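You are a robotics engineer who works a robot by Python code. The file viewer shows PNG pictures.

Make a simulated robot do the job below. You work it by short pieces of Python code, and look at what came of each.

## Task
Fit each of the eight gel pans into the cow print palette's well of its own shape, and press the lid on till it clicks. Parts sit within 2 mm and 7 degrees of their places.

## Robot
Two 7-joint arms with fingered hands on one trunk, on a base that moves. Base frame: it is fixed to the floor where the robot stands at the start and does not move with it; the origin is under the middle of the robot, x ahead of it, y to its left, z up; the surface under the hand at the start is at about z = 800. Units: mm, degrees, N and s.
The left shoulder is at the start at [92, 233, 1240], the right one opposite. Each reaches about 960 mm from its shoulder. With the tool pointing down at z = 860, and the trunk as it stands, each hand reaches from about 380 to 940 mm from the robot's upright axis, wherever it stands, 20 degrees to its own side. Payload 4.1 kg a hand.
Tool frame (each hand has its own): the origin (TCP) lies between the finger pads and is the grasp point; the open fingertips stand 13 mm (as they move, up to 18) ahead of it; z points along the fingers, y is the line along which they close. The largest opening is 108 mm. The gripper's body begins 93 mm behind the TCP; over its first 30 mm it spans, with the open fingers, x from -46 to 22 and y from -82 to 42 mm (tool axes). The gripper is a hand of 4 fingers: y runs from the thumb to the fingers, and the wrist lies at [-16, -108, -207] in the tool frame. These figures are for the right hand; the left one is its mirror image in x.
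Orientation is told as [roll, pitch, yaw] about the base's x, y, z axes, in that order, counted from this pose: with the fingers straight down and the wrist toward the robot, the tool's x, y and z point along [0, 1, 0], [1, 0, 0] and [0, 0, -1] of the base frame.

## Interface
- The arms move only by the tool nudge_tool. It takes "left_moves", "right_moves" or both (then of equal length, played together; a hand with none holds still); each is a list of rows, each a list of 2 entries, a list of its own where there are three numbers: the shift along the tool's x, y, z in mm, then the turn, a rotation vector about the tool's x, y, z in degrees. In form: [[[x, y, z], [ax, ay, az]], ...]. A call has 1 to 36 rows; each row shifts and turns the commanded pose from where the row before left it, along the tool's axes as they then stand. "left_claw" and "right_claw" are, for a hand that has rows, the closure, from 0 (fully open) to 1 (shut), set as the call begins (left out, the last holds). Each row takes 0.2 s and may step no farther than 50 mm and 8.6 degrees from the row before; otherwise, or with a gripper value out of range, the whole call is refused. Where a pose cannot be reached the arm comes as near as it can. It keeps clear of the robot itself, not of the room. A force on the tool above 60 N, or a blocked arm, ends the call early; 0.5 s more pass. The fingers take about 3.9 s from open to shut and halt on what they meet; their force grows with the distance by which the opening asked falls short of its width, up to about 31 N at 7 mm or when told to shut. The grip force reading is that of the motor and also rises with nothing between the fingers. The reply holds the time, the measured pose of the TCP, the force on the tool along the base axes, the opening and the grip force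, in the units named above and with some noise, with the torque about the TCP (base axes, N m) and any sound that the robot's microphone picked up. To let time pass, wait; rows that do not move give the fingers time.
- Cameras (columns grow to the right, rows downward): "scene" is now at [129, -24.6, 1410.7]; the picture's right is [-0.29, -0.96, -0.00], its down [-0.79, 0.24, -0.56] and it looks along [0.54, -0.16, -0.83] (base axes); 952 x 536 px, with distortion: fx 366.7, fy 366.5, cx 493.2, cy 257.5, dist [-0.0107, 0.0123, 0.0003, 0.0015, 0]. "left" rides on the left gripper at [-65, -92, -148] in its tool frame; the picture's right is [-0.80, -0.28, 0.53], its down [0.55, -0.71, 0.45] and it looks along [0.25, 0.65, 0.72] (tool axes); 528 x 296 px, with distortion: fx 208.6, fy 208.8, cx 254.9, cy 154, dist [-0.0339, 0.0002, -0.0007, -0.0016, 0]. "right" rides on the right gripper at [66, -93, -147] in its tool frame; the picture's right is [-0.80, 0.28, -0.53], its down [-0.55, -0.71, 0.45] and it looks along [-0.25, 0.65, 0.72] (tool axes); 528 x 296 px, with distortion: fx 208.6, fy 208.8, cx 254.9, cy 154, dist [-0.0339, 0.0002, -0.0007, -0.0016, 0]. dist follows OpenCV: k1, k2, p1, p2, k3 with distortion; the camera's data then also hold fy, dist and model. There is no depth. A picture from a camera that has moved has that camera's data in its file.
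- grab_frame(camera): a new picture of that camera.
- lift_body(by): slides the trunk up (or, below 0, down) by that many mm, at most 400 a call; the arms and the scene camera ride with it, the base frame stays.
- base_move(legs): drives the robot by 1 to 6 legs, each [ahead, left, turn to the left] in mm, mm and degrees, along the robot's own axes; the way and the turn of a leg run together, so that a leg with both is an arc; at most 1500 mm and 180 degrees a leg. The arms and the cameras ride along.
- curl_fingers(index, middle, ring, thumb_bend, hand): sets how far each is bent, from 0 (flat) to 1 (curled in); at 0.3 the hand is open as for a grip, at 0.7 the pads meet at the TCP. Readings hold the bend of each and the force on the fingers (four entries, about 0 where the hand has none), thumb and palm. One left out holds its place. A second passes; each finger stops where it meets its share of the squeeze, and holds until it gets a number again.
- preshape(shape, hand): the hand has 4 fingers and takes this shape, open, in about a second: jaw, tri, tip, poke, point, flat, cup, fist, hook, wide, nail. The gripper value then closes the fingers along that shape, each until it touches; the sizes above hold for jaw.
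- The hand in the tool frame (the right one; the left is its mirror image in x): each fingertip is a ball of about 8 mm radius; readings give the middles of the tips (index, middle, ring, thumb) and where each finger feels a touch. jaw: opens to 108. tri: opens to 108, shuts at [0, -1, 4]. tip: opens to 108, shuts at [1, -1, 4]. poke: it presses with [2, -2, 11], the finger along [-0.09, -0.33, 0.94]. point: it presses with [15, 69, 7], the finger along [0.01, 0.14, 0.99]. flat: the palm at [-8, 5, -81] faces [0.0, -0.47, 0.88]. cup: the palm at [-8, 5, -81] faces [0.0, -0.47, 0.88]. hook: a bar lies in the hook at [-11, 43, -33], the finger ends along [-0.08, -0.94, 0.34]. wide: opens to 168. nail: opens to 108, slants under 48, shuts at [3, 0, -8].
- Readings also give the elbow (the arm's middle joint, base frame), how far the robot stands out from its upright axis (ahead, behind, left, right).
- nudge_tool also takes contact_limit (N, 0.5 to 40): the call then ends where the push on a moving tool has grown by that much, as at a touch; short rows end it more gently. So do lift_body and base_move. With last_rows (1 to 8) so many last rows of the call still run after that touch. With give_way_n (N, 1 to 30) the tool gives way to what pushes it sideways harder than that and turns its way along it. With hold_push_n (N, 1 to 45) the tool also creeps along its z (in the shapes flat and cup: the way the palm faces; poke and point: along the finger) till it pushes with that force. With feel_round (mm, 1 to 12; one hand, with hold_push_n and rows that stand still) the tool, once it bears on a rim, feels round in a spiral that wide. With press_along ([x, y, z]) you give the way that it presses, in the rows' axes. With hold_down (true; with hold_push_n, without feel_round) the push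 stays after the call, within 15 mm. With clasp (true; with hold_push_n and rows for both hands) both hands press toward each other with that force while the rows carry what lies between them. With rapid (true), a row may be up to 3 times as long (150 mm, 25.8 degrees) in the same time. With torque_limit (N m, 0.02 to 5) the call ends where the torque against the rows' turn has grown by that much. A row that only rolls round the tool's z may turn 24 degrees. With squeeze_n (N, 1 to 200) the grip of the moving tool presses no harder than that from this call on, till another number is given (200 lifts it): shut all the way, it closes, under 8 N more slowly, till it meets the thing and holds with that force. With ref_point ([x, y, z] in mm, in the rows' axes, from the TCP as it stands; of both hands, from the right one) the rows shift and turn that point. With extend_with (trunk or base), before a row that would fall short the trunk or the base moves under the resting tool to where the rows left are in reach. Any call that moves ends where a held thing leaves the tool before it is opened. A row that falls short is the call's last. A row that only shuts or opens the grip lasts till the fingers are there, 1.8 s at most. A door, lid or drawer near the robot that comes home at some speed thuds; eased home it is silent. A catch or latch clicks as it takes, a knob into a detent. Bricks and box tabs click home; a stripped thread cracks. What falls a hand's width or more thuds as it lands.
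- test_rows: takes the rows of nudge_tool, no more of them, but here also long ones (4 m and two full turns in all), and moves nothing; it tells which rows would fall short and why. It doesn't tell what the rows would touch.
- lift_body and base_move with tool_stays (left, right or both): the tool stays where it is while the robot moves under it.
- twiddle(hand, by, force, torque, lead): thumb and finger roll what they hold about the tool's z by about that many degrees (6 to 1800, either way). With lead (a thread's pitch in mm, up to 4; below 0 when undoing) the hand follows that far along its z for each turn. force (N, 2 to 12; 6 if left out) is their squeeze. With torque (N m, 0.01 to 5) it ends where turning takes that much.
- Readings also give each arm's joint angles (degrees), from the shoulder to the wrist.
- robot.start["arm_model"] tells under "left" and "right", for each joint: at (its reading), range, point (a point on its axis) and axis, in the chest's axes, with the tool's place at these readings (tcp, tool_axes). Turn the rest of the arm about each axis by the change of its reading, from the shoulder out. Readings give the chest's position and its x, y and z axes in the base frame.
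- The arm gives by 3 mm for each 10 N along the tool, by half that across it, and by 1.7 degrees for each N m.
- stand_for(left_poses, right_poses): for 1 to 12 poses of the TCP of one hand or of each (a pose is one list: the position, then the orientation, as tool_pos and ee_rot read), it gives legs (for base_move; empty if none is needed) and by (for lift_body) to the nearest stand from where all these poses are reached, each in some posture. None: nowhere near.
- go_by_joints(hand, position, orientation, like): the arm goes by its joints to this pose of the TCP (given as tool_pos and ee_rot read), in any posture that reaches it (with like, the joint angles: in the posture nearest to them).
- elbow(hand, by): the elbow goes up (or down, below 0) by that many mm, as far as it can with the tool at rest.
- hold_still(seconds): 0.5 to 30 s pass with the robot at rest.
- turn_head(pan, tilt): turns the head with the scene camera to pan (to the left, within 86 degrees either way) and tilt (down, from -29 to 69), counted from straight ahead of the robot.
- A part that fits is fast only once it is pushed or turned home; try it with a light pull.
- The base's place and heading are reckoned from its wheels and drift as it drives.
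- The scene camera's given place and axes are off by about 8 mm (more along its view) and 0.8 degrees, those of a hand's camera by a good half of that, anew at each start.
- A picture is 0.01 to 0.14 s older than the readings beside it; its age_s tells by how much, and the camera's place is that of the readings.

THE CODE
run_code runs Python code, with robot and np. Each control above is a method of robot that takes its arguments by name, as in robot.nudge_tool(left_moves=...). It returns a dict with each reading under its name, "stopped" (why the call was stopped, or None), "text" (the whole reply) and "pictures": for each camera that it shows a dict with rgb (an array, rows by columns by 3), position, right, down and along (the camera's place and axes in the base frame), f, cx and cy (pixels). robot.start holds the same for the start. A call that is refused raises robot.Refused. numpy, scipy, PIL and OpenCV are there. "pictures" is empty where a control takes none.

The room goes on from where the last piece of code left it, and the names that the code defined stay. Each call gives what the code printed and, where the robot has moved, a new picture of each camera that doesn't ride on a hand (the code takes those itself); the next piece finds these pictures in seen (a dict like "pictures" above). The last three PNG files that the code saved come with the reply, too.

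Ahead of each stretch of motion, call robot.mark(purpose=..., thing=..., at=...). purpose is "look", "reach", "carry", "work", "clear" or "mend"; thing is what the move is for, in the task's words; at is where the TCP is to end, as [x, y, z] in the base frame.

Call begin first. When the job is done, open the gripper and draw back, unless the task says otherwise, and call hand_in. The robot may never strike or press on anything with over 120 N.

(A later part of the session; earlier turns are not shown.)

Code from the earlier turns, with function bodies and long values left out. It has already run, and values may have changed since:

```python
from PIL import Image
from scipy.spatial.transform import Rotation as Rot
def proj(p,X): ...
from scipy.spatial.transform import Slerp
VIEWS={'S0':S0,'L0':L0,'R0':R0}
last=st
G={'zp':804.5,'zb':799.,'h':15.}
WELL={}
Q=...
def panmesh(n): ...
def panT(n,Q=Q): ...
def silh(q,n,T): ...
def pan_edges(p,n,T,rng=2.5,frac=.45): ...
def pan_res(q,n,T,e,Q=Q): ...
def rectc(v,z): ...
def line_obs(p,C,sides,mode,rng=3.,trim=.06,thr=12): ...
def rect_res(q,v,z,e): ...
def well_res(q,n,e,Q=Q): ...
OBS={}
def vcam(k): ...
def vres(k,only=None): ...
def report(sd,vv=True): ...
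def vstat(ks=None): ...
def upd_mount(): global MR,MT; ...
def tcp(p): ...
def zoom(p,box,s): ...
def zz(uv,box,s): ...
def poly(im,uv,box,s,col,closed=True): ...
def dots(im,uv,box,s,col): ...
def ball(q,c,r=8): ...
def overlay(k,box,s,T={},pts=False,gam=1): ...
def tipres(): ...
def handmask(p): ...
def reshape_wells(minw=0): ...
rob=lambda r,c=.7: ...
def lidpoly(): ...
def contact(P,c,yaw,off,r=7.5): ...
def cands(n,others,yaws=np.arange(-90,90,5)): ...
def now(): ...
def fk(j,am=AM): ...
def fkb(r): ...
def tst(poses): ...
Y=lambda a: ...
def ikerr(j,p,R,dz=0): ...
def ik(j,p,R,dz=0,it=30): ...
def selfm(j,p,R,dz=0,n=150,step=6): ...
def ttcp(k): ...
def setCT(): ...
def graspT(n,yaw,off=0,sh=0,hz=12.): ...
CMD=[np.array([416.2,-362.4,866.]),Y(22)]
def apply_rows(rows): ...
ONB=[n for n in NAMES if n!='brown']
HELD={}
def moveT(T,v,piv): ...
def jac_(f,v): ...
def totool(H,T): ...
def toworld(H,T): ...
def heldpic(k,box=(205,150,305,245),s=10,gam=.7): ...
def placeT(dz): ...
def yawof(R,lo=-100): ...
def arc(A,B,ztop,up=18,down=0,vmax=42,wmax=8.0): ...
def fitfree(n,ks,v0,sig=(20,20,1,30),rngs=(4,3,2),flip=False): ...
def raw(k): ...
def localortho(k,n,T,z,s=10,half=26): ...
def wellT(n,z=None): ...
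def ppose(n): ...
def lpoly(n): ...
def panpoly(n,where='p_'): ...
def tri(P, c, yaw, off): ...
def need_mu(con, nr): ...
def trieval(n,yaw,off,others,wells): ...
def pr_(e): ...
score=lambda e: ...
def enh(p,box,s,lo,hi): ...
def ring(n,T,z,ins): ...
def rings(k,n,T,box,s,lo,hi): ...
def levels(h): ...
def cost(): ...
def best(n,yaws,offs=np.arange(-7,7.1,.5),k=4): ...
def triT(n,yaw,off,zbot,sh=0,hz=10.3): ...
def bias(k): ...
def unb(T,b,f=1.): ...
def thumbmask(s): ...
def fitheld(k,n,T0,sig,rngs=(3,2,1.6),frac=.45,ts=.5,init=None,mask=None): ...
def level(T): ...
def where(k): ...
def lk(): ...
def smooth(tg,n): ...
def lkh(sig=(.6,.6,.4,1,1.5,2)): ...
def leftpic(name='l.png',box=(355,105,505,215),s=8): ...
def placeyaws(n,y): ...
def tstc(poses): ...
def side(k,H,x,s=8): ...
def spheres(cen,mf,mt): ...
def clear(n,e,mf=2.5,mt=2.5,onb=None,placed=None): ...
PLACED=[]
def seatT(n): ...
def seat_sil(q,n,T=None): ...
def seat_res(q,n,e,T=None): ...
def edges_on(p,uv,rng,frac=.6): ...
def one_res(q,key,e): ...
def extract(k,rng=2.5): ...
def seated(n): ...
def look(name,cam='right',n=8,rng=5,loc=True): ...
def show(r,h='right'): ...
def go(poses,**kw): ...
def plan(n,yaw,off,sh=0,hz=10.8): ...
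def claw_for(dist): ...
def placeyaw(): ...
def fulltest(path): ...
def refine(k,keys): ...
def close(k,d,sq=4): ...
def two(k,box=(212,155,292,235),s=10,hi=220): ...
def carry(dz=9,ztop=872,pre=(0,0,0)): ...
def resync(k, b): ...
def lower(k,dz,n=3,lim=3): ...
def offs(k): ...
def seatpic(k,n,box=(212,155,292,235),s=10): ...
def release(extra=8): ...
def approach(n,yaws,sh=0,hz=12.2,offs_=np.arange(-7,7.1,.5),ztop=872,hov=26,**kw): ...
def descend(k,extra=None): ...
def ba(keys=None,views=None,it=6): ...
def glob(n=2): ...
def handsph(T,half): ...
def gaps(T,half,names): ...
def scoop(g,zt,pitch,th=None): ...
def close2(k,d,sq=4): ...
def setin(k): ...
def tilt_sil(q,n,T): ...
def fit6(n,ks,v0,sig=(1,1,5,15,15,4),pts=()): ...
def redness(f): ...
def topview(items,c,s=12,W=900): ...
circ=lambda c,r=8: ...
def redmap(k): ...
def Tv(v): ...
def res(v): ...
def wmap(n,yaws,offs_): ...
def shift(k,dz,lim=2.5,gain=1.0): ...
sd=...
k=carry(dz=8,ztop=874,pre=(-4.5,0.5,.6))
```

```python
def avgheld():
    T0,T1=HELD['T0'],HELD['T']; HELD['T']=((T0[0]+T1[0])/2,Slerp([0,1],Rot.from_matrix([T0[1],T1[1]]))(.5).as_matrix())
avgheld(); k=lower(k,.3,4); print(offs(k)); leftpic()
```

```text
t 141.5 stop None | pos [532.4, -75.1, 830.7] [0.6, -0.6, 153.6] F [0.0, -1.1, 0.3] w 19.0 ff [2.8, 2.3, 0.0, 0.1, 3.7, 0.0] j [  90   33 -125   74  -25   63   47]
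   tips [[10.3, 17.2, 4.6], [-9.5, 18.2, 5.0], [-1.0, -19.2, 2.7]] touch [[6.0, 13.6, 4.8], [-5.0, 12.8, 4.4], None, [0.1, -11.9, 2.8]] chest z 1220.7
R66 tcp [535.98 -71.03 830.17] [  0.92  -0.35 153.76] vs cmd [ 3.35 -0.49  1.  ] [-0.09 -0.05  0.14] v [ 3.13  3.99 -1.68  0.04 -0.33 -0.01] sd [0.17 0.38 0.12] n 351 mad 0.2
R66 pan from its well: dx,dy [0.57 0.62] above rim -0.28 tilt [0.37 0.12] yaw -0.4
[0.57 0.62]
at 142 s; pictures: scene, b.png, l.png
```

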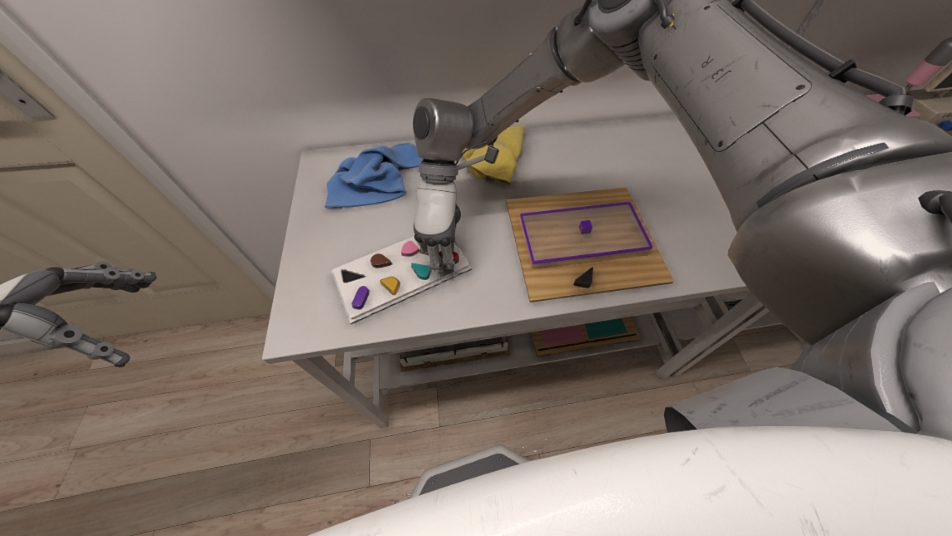

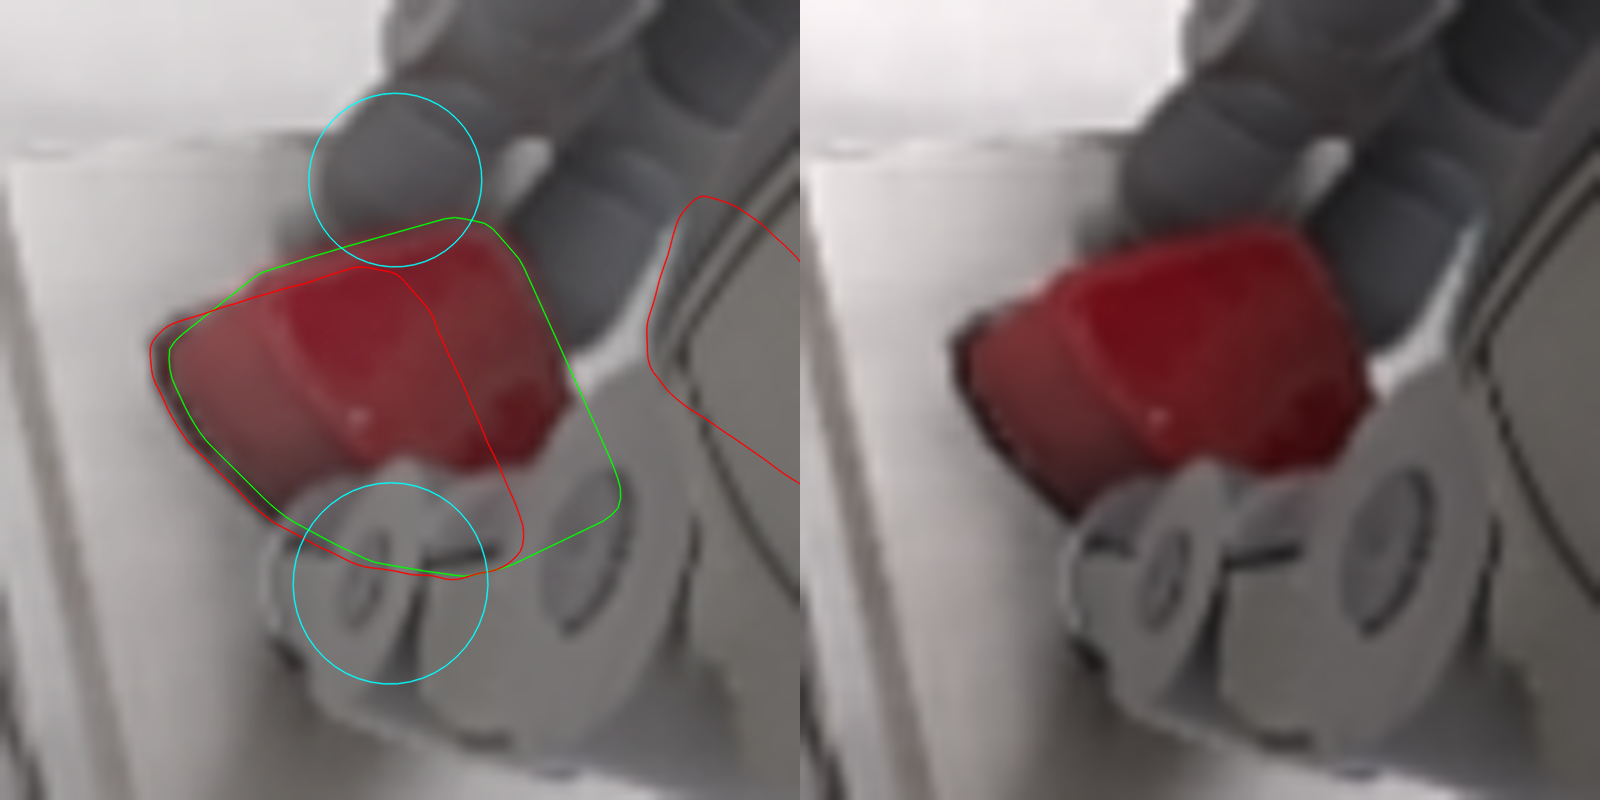

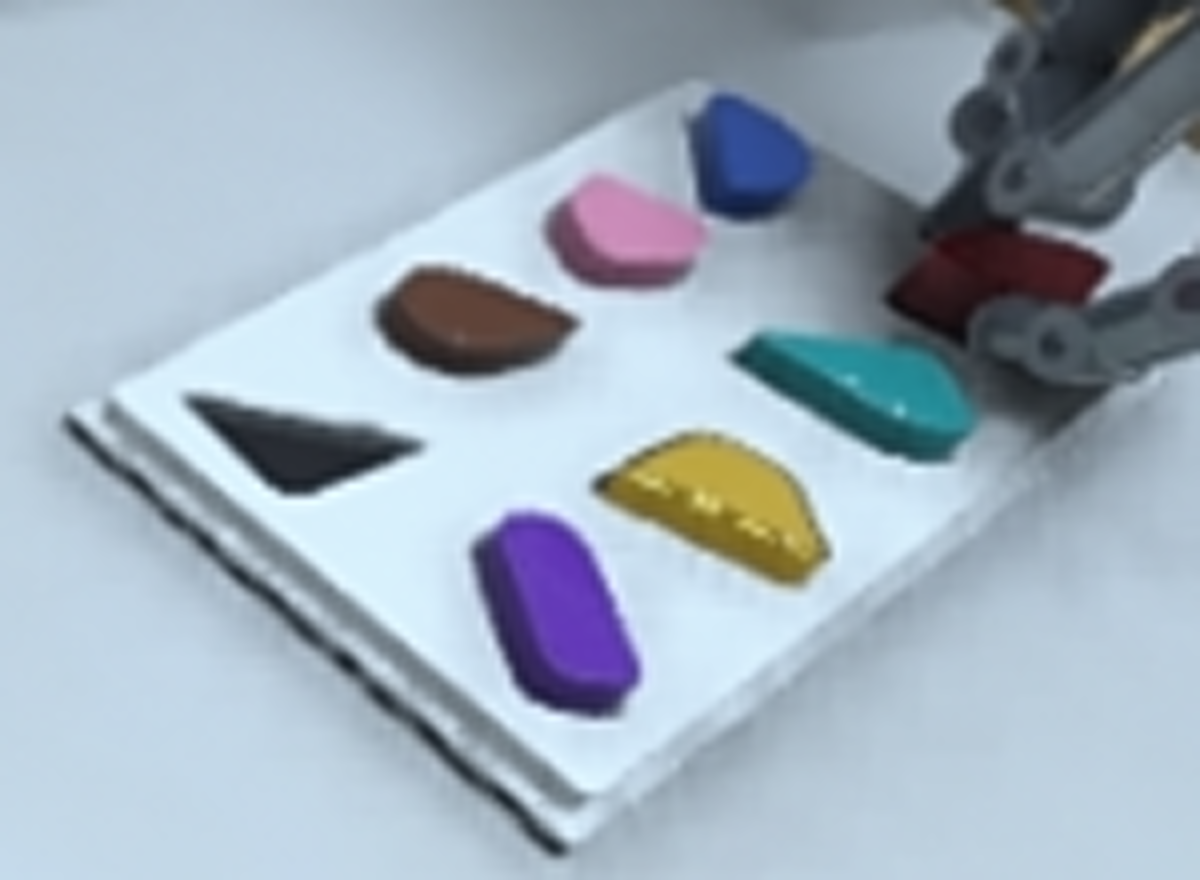

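```python
k=shift(k,-1.6,gain=.9); print(offs(k))
if np.linalg.norm(offs(k))<.55 and last['right_wrist_force'][2]<1.6: k=release(7)
```

```text
t 142.4 stop None | pos [531.6, -73.3, 829.4] [0.6, -0.6, 153.7] F [0.3, -0.2, 0.6] w 18.0 ff [2.6, 2.4, 0.0, 0.0, 3.7, 0.0] j [  90   32 -125   74  -25   63   47]
   tips [[10.3, 17.2, 4.6], [-8.5, 17.7, 4.9], [-1.0, -19.2, 2.7]] touch [[5.2, 13.9, 5.1], [-5.0, 13.8, 5.5], None, [-0.8, -12.3, 3.2]] chest z 1220.7
R67 tcp [535.43 -70.61 828.52] [  0.88  -0.32 153.76] vs cmd [3.31 0.49 0.95] [-0.13 -0.01  0.14] v [ 2.62  3.28 -0.84  0.09 -0.36  0.08] sd [0.17 0.38 0.12] n 351 mad 0.2
R67 pan from its well: dx,dy [0.03 1.05] above rim -1.93 tilt [0.39 0.07] yaw -0.4
[0.03 1.05]
at 142 s; pictures: scene, b.png
```

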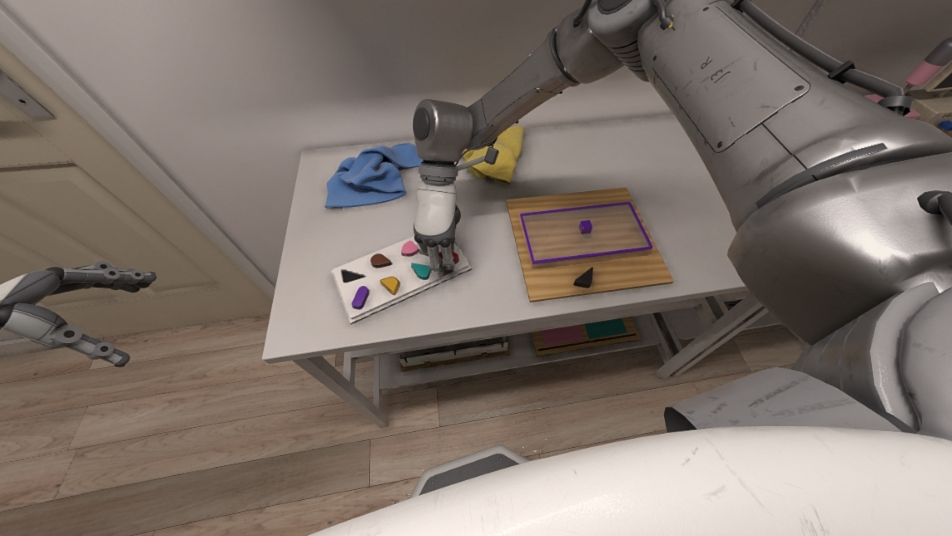

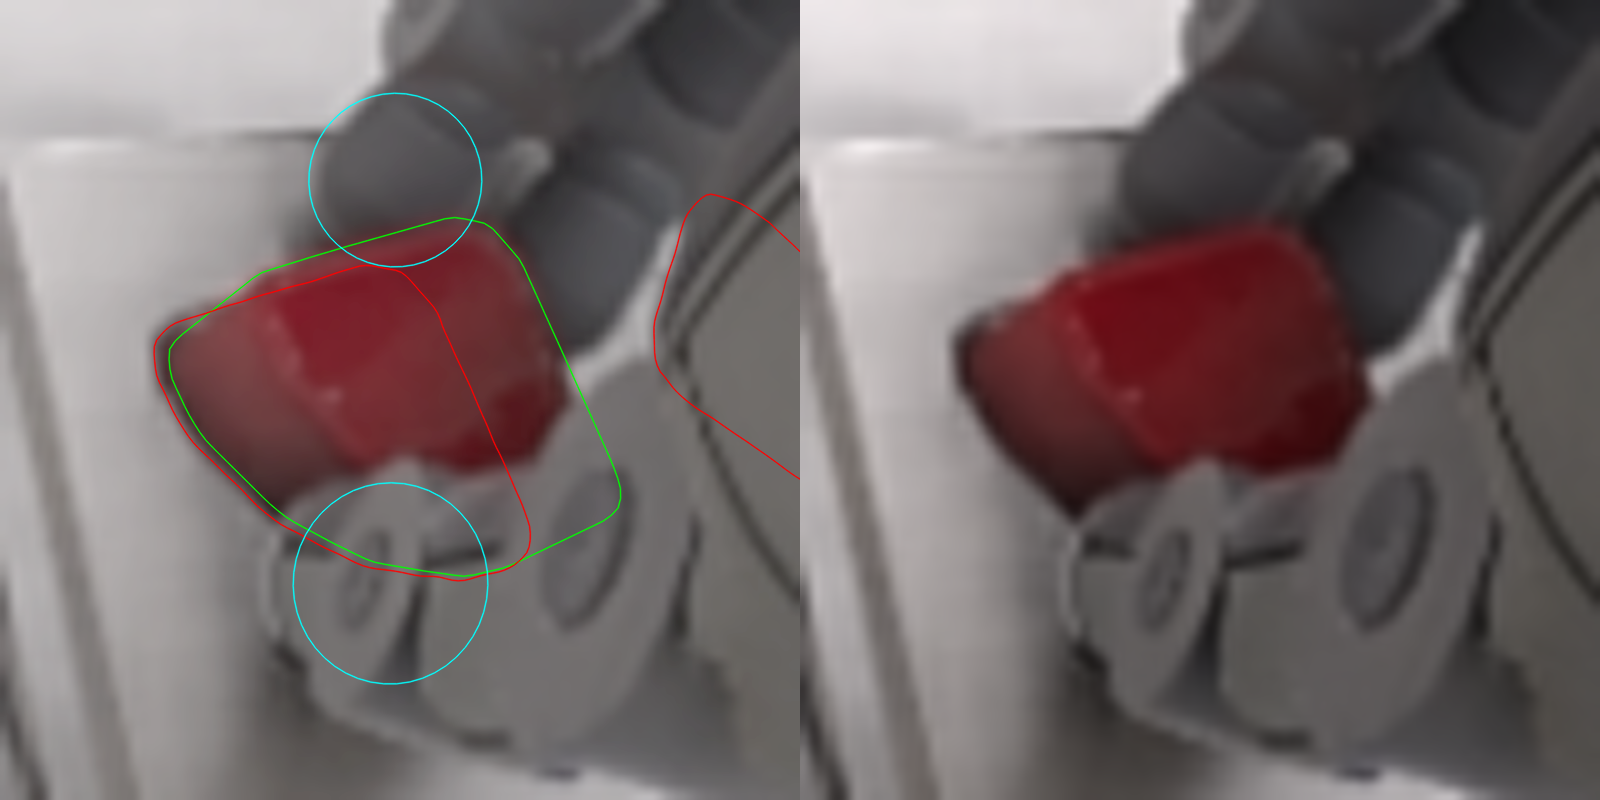

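```python
r=go([(CMD[0]+[0,-.9,-.2],CMD[1])],contact_limit=2.5); k=lk(); where(k); Image.fromarray(two(k)).save('b.png')
if np.linalg.norm(offs(k))<.7 and last['right_wrist_force'][2]<2: k=release(7)
```

```text
t 143.2 stop None | pos [532.4, -74.7, 827.5] [0.6, -0.6, 153.7] F [-0.1, 0.7, 1.9] w 17.8 ff [2.8, 2.8, 0.1, 0.0, 3.8, 0.0] j [  89   33 -125   74  -25   63   47]
   tips [[10.3, 17.2, 4.6], [-8.5, 17.7, 4.9], [-1.0, -19.2, 2.7]] touch [[5.1, 12.2, 4.9], [-4.9, 13.2, 5.3], None, [0.1, -12.1, 3.4]] chest z 1220.7
R68 tcp [535.29 -72.02 828.2 ] [  0.89  -0.34 153.8 ] vs cmd [ 3.17 -0.02  0.83] [-0.12 -0.04  0.18] v [ 2.49  1.98 -0.32  0.05 -0.25  0.03] sd [0.17 0.37 0.12] n 352 mad 0.18
R68 pan from its well: dx,dy [-0.11 -0.36] above rim -2.25 tilt [0.39 0.1 ] yaw -0.36
t 144.7 stop None | pos [532.2, -74.5, 827.7] [0.6, -0.6, 153.7] F [-0.13, 0.27, 0.28] w 26.4 ff [0.1, 0.2, 0.0, 0.1, 0.0, 0.0] j [  89   33 -125   74  -25   63   47]
   tips [[10.5, 22.0, 5.1], [-9.6, 21.6, 5.2], [-1.5, -22.6, 2.4]] touch None chest z 1220.7
R69 tcp [535.16 -71.87 828.39] [  0.92  -0.34 153.81] vs cmd [3.04 0.12 1.02] [-0.09 -0.04  0.18] v [ 2.62  2.08 -0.33  0.05 -0.28  0.03] sd [0.17 0.38 0.12] n 349 mad 0.2
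at 145 s; pictures: scene, b.png, a.png, l.png
```

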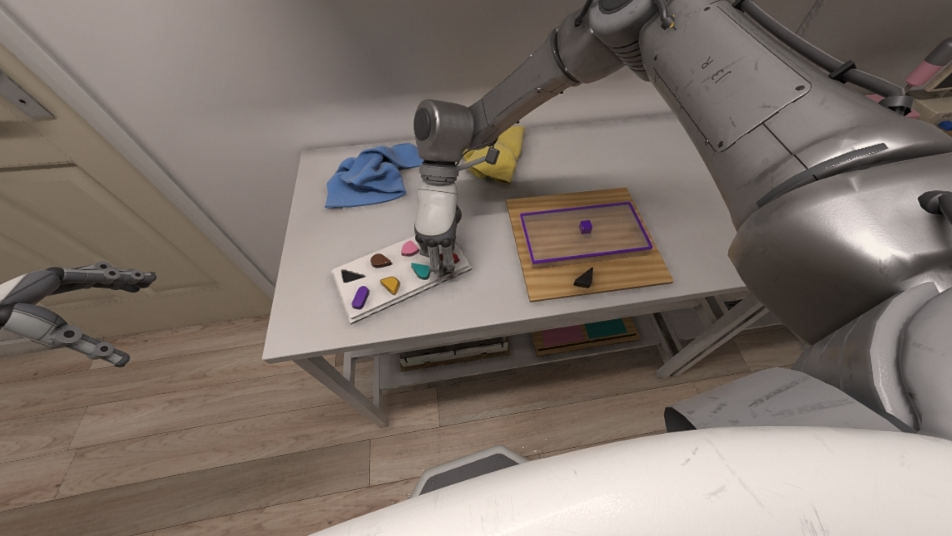

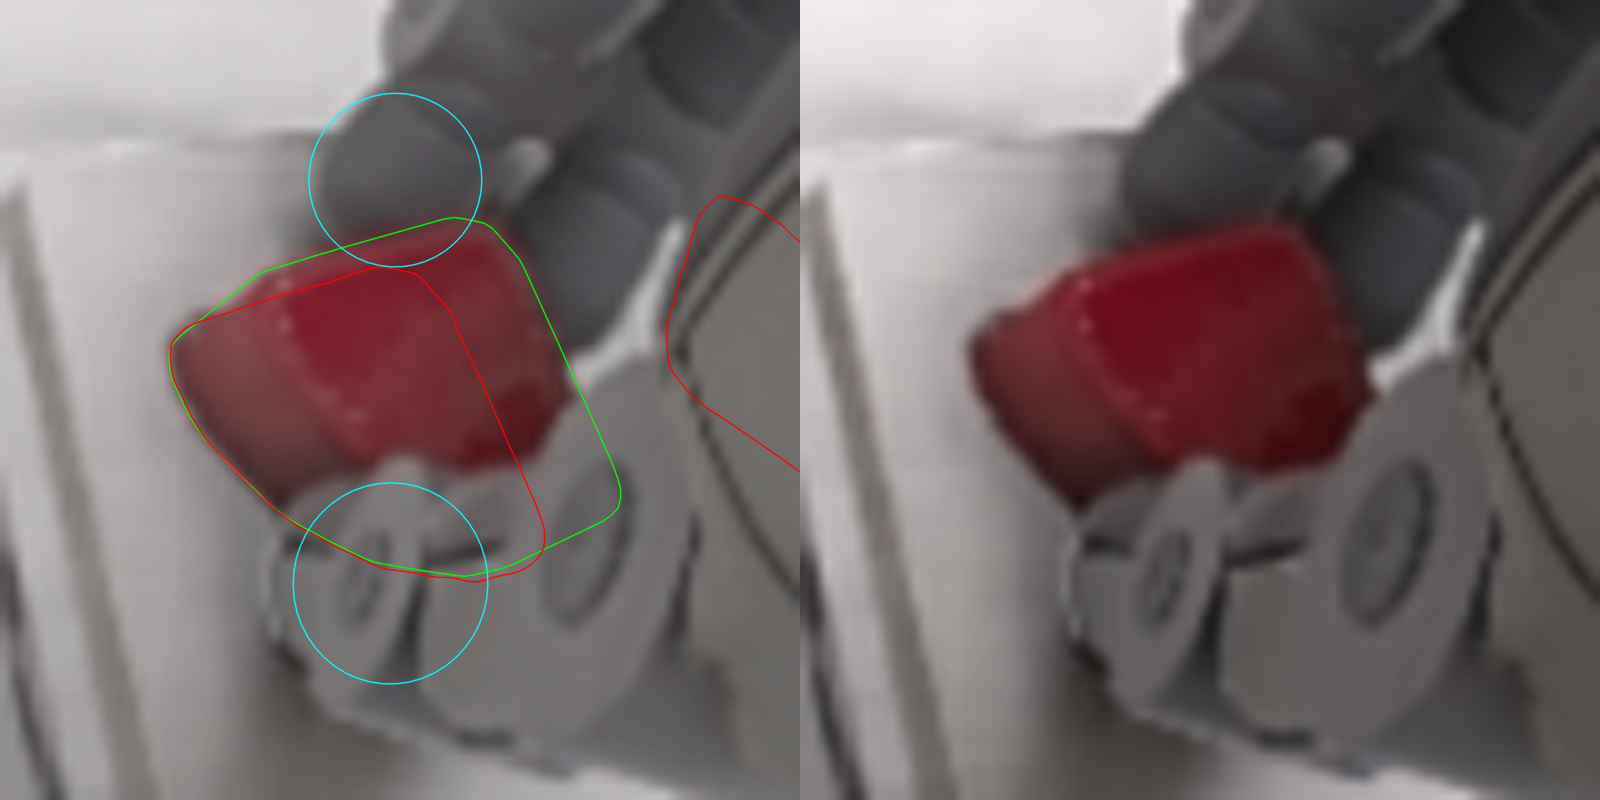

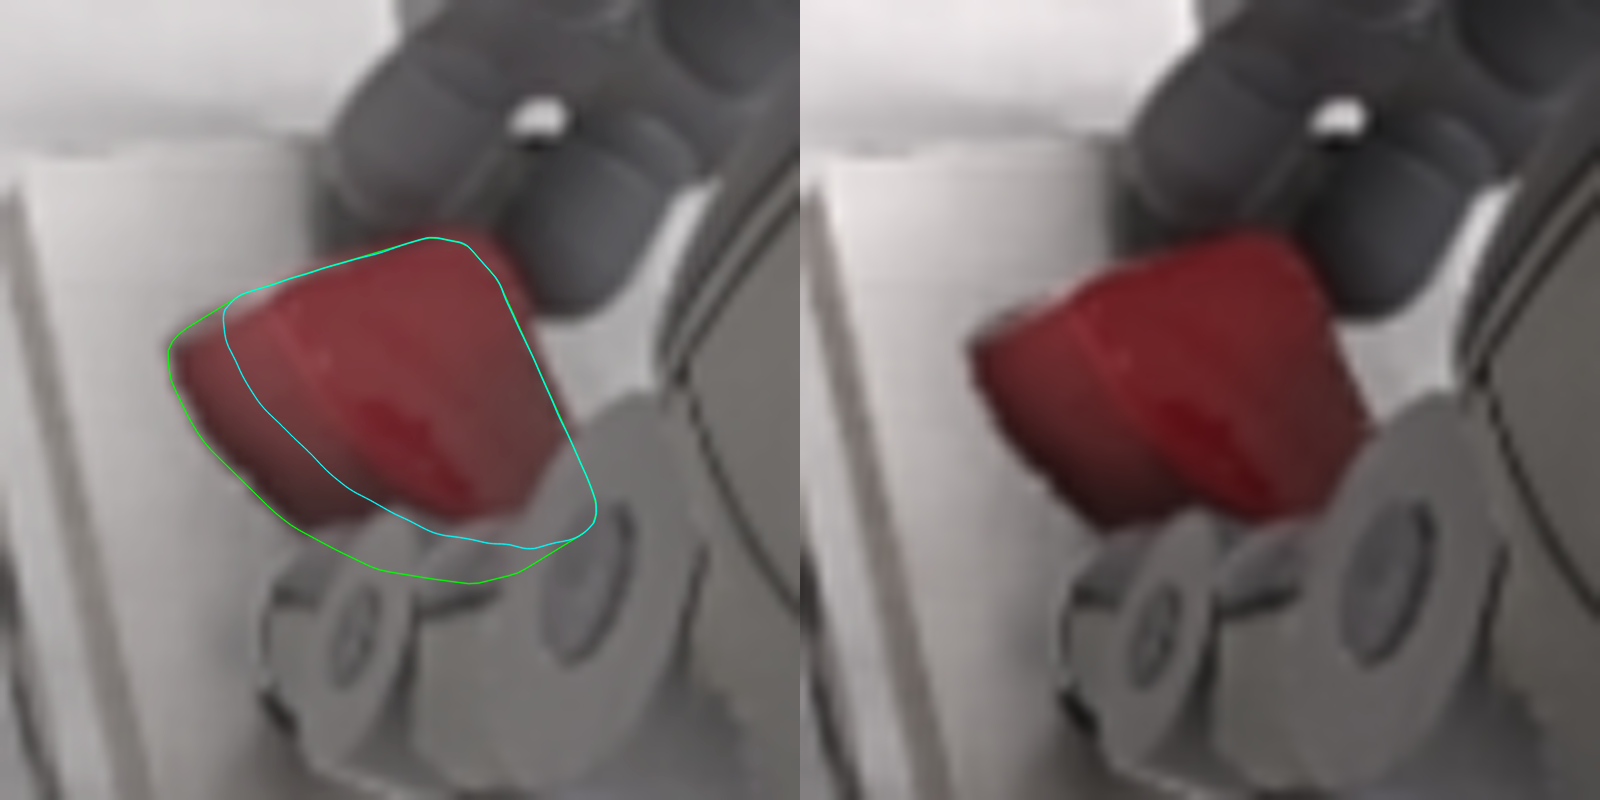

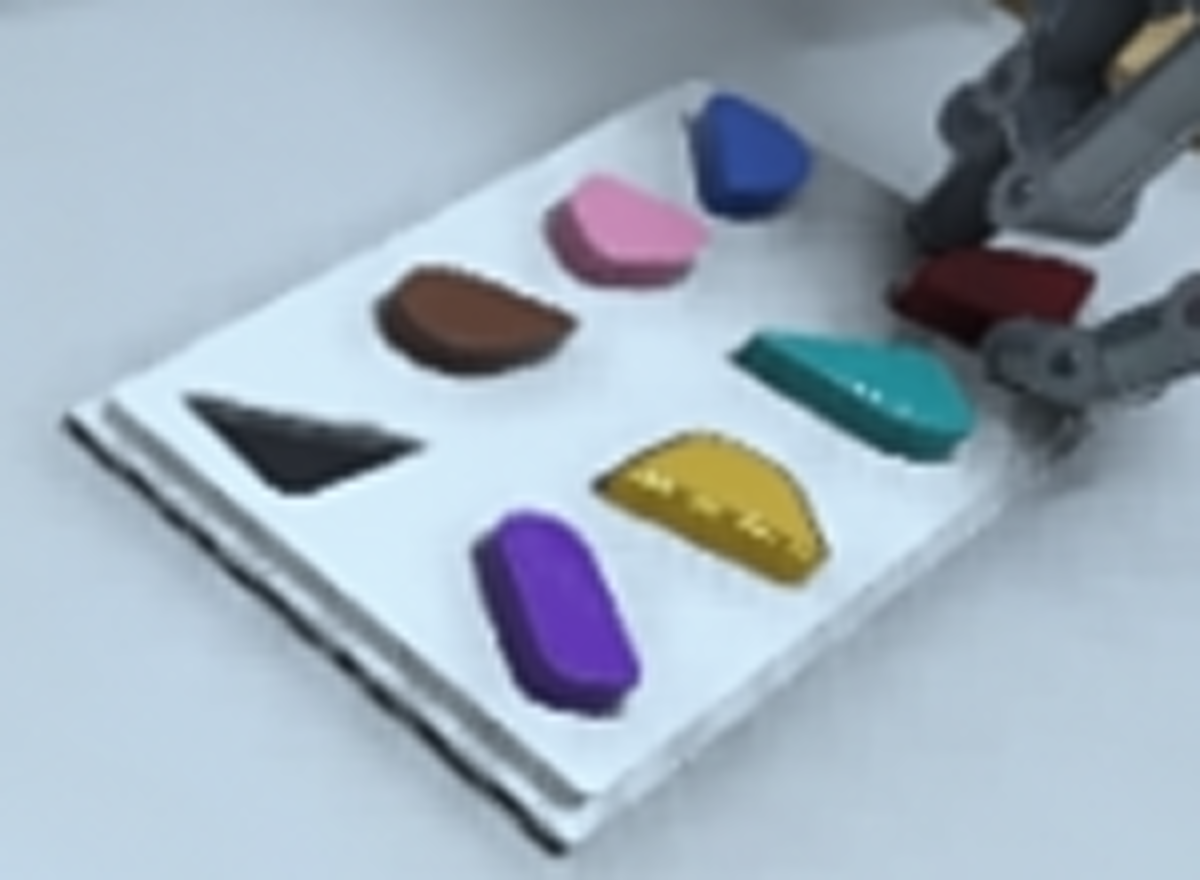

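```python
PLACED.remove('red'); look('L69','left'); PLACED.append('red')
box=(212,150,302,230)
Image.fromarray(enh(VIEWS[k],box,11) if 0 else ((zoom(VIEWS[k],box,11)/255.)**.6*255).astype(np.uint8)).save('a.png')
```

```text
at 145 s; pictures: a.png
```

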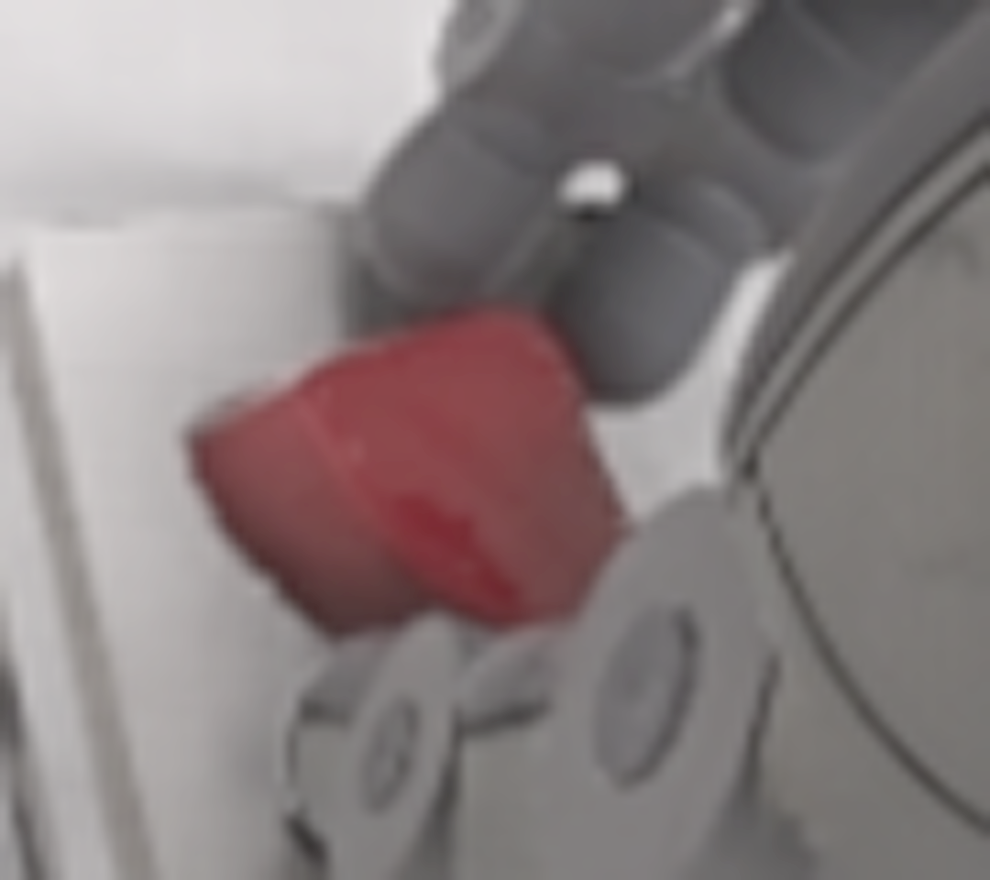

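```python
uv=np.array([[296,400],[322,460],[365,525],[420,585],[330,362],[400,333],[490,308],[545,330],[585,410],[622,505]])/11+[212,150]-.5+.5/11
v6,T6=fit6('red',[k,'L69'],[0,0,2,-5,-3,0],pts=[(k,uv)]); print(v6)
B=ring('red',T6,0,0); i=B[:,2].argmax(); j=B[:,2].argmin(); print('highest bottom point',B[i],'lowest',B[j],'well',Q['w_red'])
def sixpic(k,n,T,box,s):
    im=((zoom(VIEWS[k],box,s)/255.)**.6*255).astype(np.uint8); q=vcam(k); poly(im,tilt_sil(q,n,T),box,s,(0,255,0)); poly(im,proj(q,ring(n,T,G['h']-1.5,0)),box,s,(0,255,255)); return im
Image.fromarray(np.hstack([sixpic(k,'red',T6,(212,150,302,230),9),sixpic('L69','red',T6,(458,122,503,162),18)])).save('a.png')
t,R=ttcp(k); it=[(WELL['red'],(255,0,0)),(ring('red',T6,1.5,0)[:,:2],(0,160,0)),(ring('red',T6,0,1.5)[:,:2],(0,0,0)),(ring('red',T6,16,0)[:,:2],(0,200,200))]
for i in(0,1,3): it.append((circ(t+R@np.array(last['right_fingertips'][i]),6.5),(0,0,255)))
Image.fromarray(topview(it,Q['w_red'],13)).save('b.png')
```

```text
[ -0.06  -2.46   4.73 -10.85   5.53   2.32]
highest bottom point [530.03 -94.73 816.45] lowest [544.83 -58.86 808.09] well [535.21 -72.67  -0.52]
at 145 s; pictures: a.png, b.png
```

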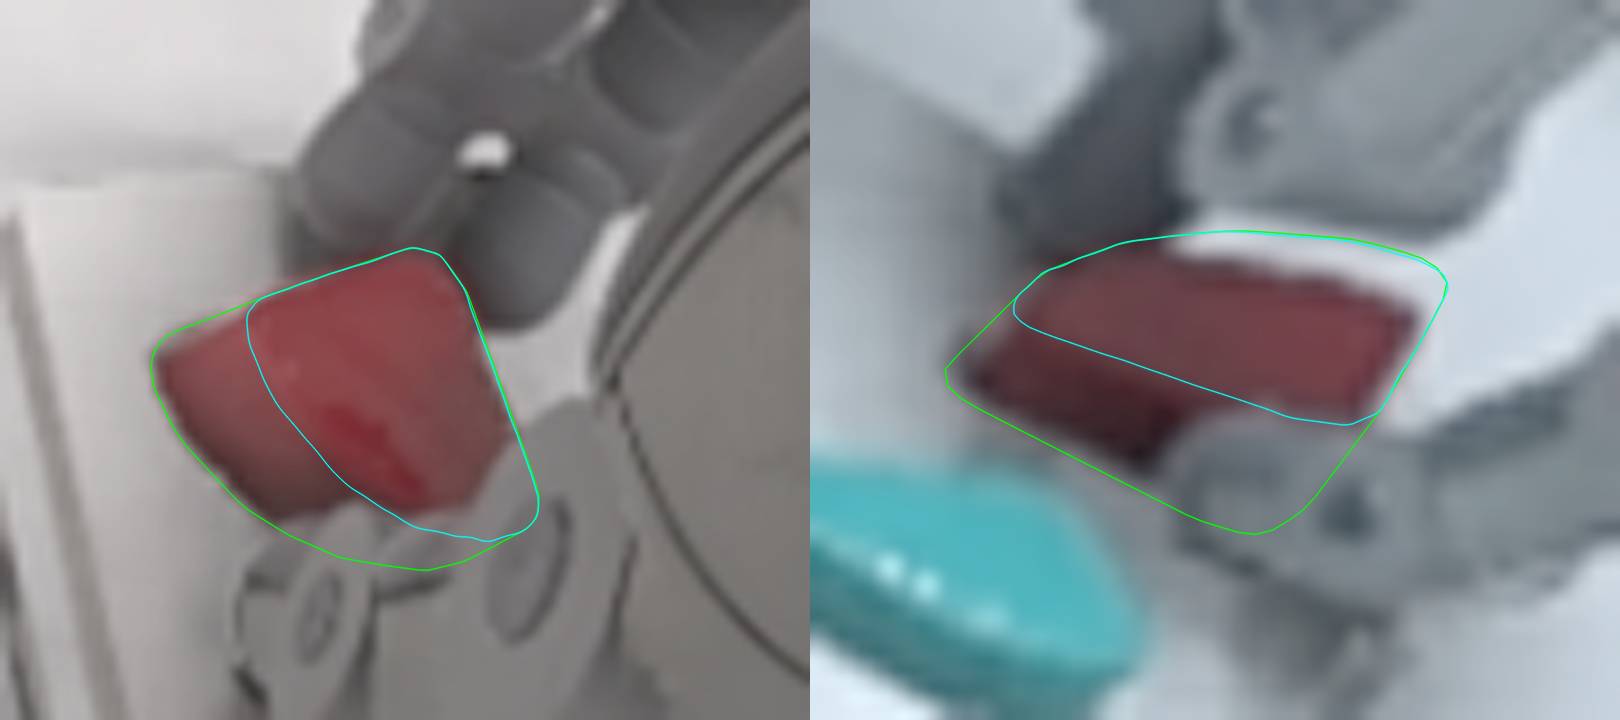

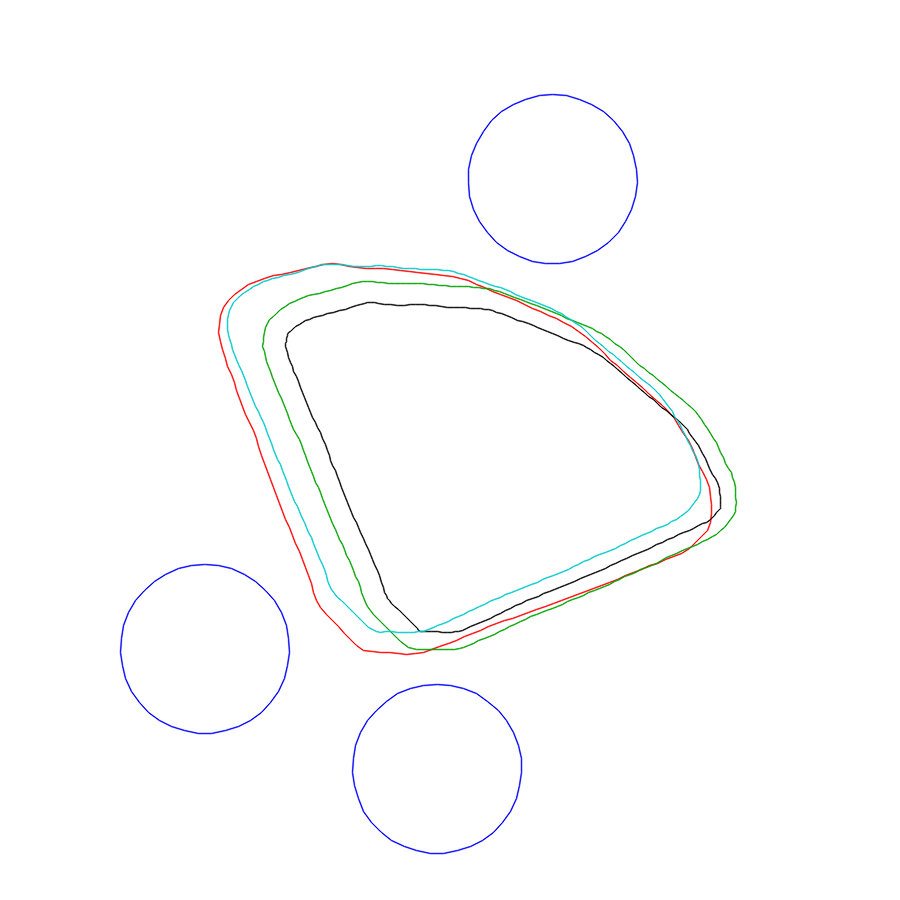

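```python
d=np.array([-.7,.714,0])*4.9; b=bias(k)
robot.mark(purpose='mend',thing='red gel pan',at=(CMD[0]+d).tolist())
PLACED.remove('red')
r=go([(CMD[0]+d*u,CMD[1]) for u in(.45,.75,1)],contact_limit=1.8); k=lk()
if r['stopped']: resync(k,b)
PLACED.append('red')
Image.fromarray(seatpic(k,'red')).save('a.png'); leftpic()
```

```text
t 145.7 stop None | pos [528.4, -70.8, 828.8] [0.6, -0.6, 153.7] F [0.2, 0.9, 0.9] w 25.7 ff [0.0, 0.0, 0.0, 0.1, 0.1, 0.1] j [  90   33 -125   75  -25   62   48]
   tips [[10.5, 20.4, 4.9], [-9.6, 21.6, 5.2], [-1.5, -22.6, 2.4]] touch None chest z 1220.7
R70 tcp [531.56 -68.93 828.47] [  0.95  -0.36 153.86] vs cmd [ 2.87 -0.44  1.1 ] [-0.06 -0.06  0.23] v [ 2.67  2.99 -0.69  0.13 -0.32  0.07] sd [0.17 0.37 0.12] n 372 mad 0.2
at 146 s; pictures: scene, a.png, l.png
```

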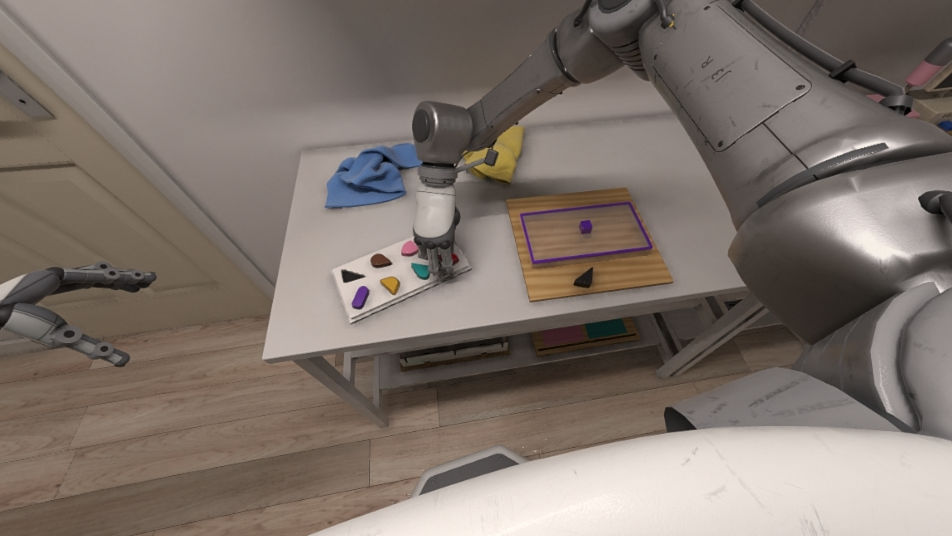

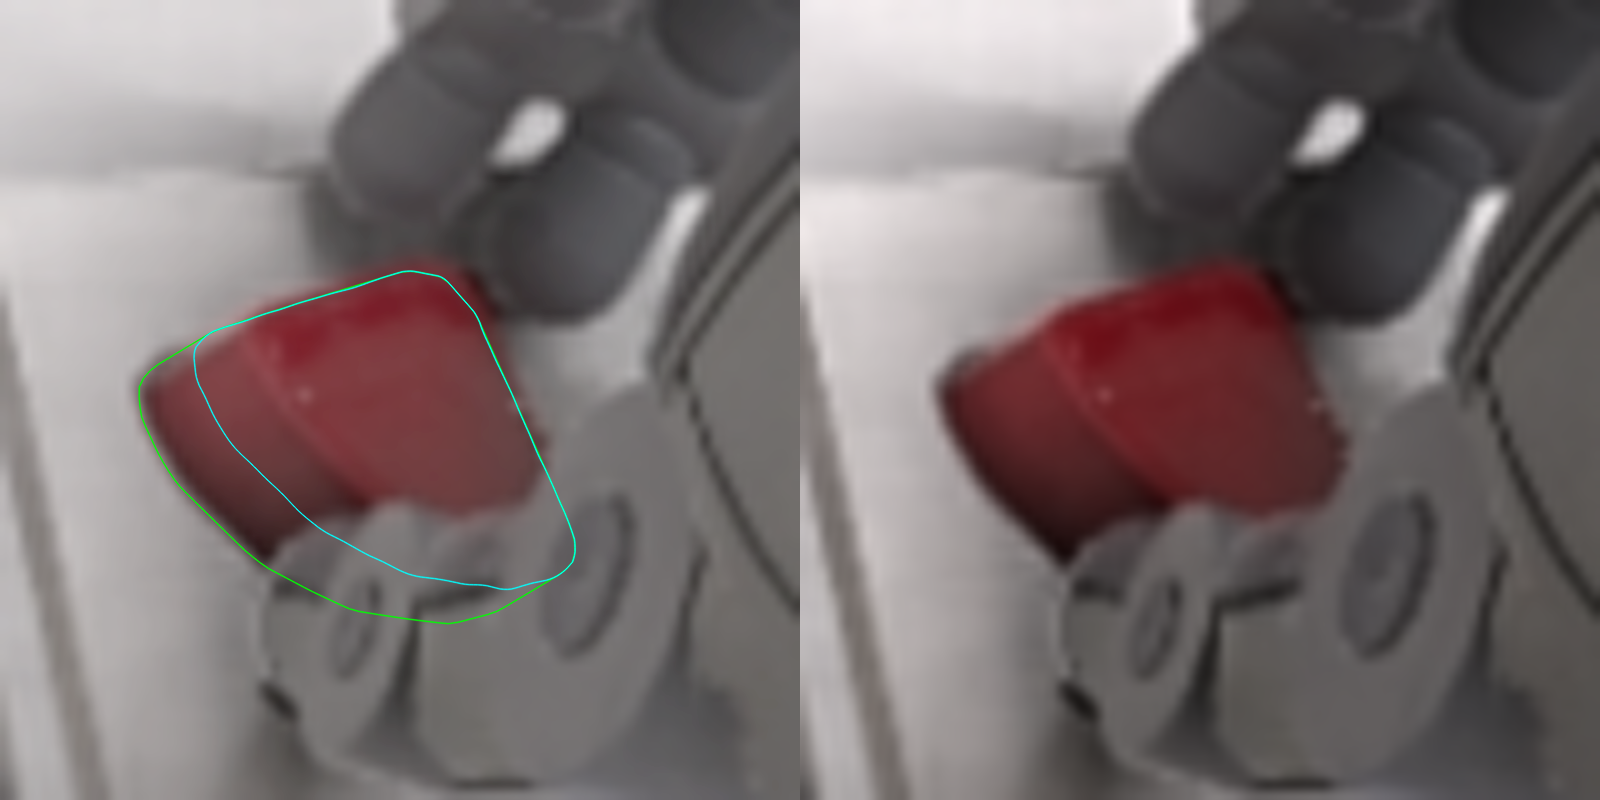

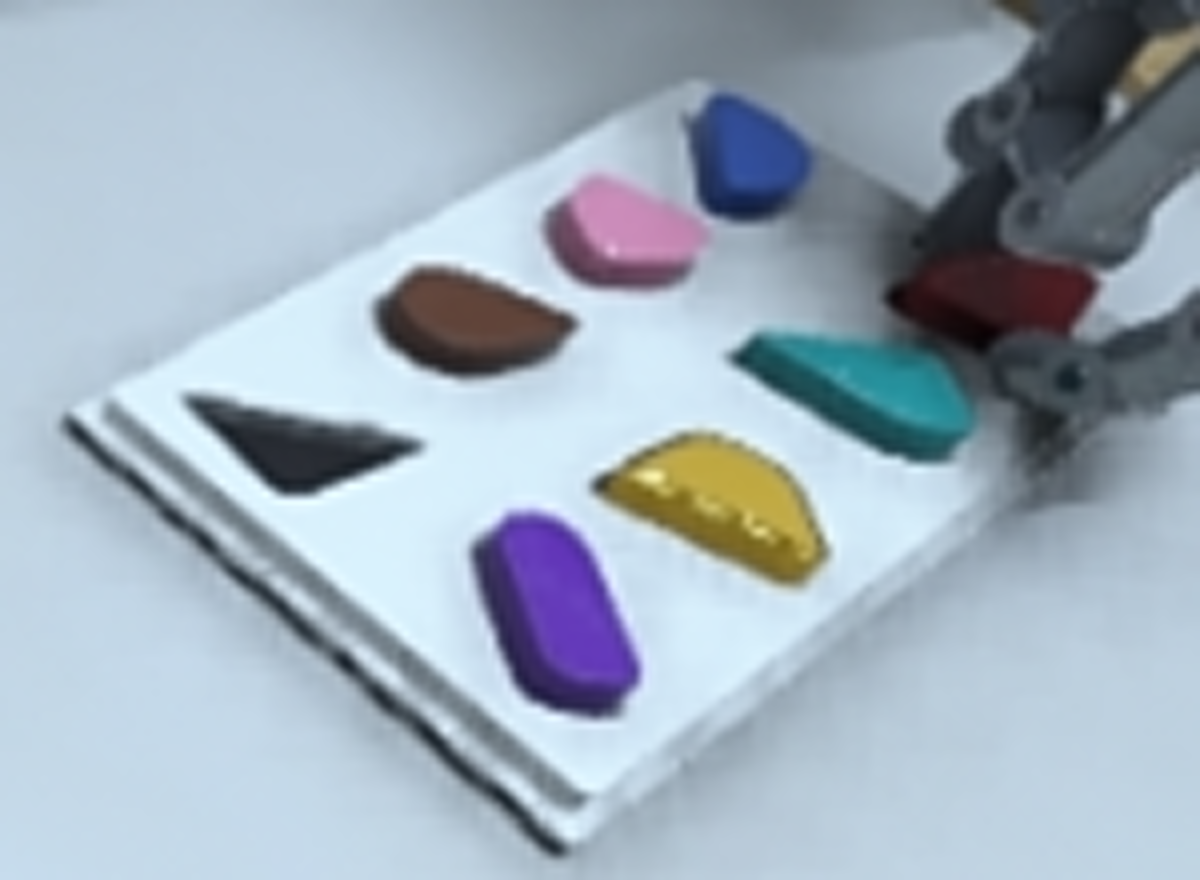

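```python
PLACED.remove('red'); look('L70','left',n=12); look('S70','scene',n=12); PLACED.append('red')
print(Q['v_L70'],Q['v_L69'],list(OBS['L70']))
def zz(k,box,s,g=.6): return ((zoom(VIEWS[k],box,s)/255.)**g*255).astype(np.uint8)
b1=(212,160,302,240); b2=(458,124,503,164); b3=(432,243,472,278)
Image.fromarray(zz(k,b1,11)).save('a.png')
im=zz('L70',b2,22); W3=np.c_[WELL['red'],np.full(len(WELL['red']),G['zp'])]; poly(im,proj(vcam('L70'),W3),b2,22,(0,255,0)); poly(im,seat_sil(vcam('L70'),'teal'),b2,22,(0,255,0)); Image.fromarray(im).save('b.png')
im=zz('S70',b3,22); poly(im,seat_sil(vcam('S70'),'red'),b3,22,(0,255,0)); Image.fromarray(im).save('l.png')
```

```text
[-0.13 -4.8   2.    0.06  0.05 -0.02] [-0.29 -5.2   1.86  0.02  0.05 -0.  ] ['w_black', 'pal', 's_brown', 's_pink', 's_purple', 's_blue', 's_teal', 's_gold']
Traceback (most recent call last):
  File "code100", line 7, in <module>
    im=zz('L70',b2,22); W3=np.c_[WELL['red'],np.full(len(WELL['red']),G['zp'])]; poly(im,proj(vcam('L70'),W3),b2,22,(0,255,0)); poly(im,seat_sil(vcam('L70'),'teal'),b2,22,(0,255,0)); Image.fromarray(im).save('b.png')
                                                                                 ~~~~^^^^^^^^^^^^^^^^^^^^^^^^^^^^^^^^^^^^^^^^^
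  File "code12", line 16, in poly
    def poly(im,uv,box,s,col,closed=True): cv2.polylines(im,[(zz(uv,box,s)*16).round().astype(np.int32)],closed,col,1,cv2.LINE_AA,4)
                                                              ~~^^^^^^^^^^
  File "code100", line 4, in zz
    def zz(k,box,s,g=.6): return ((zoom(VIEWS[k],box,s)/255.)**g*255).astype(np.uint8)
                                        ~~~~~^^^
TypeError: unhashable type: 'numpy.ndarray'
at 146 s; pictures: a.png
```

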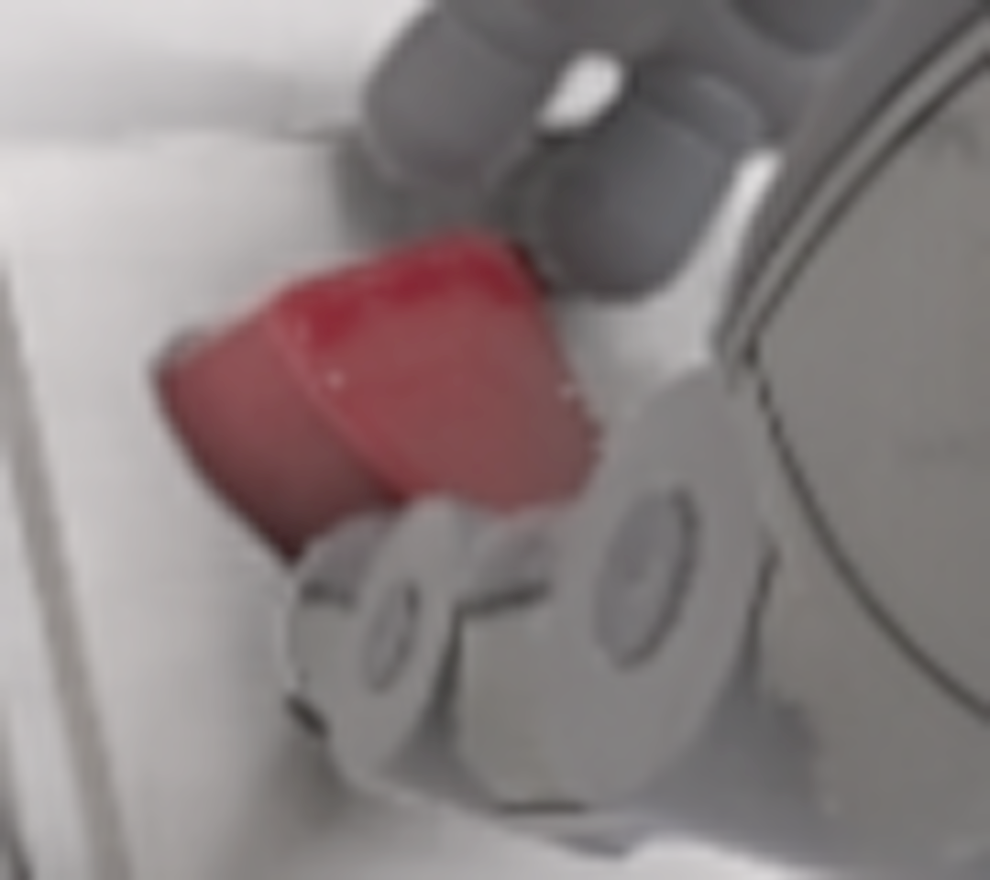

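```python
import linecache
src=[l for l in linecache.getlines('code12') if l.startswith('def zz')]; print(src)
def gz(k,box,s,g=.6): return ((zoom(VIEWS[k],box,s)/255.)**g*255).astype(np.uint8)
if src: exec(src[0])
else:
    def zz(uv,box,s): return (np.asarray(uv)-np.array(box[:2])+.5)*s-.5
im=gz('L70',b2,22); W3=np.c_[WELL['red'],np.full(len(WELL['red']),G['zp'])]; poly(im,proj(vcam('L70'),W3),b2,22,(0,255,0)); poly(im,seat_sil(vcam('L70'),'teal'),b2,22,(0,255,0)); Image.fromarray(im).save('b.png')
im=gz('S70',b3,22); poly(im,seat_sil(vcam('S70'),'red'),b3,22,(0,255,0)); Image.fromarray(im).save('l.png')
```

```text
['def zz(uv,box,s): return ((np.asarray(uv)-box[:2]+.5)*s-.5)\n']
at 146 s; pictures: b.png, l.png
```

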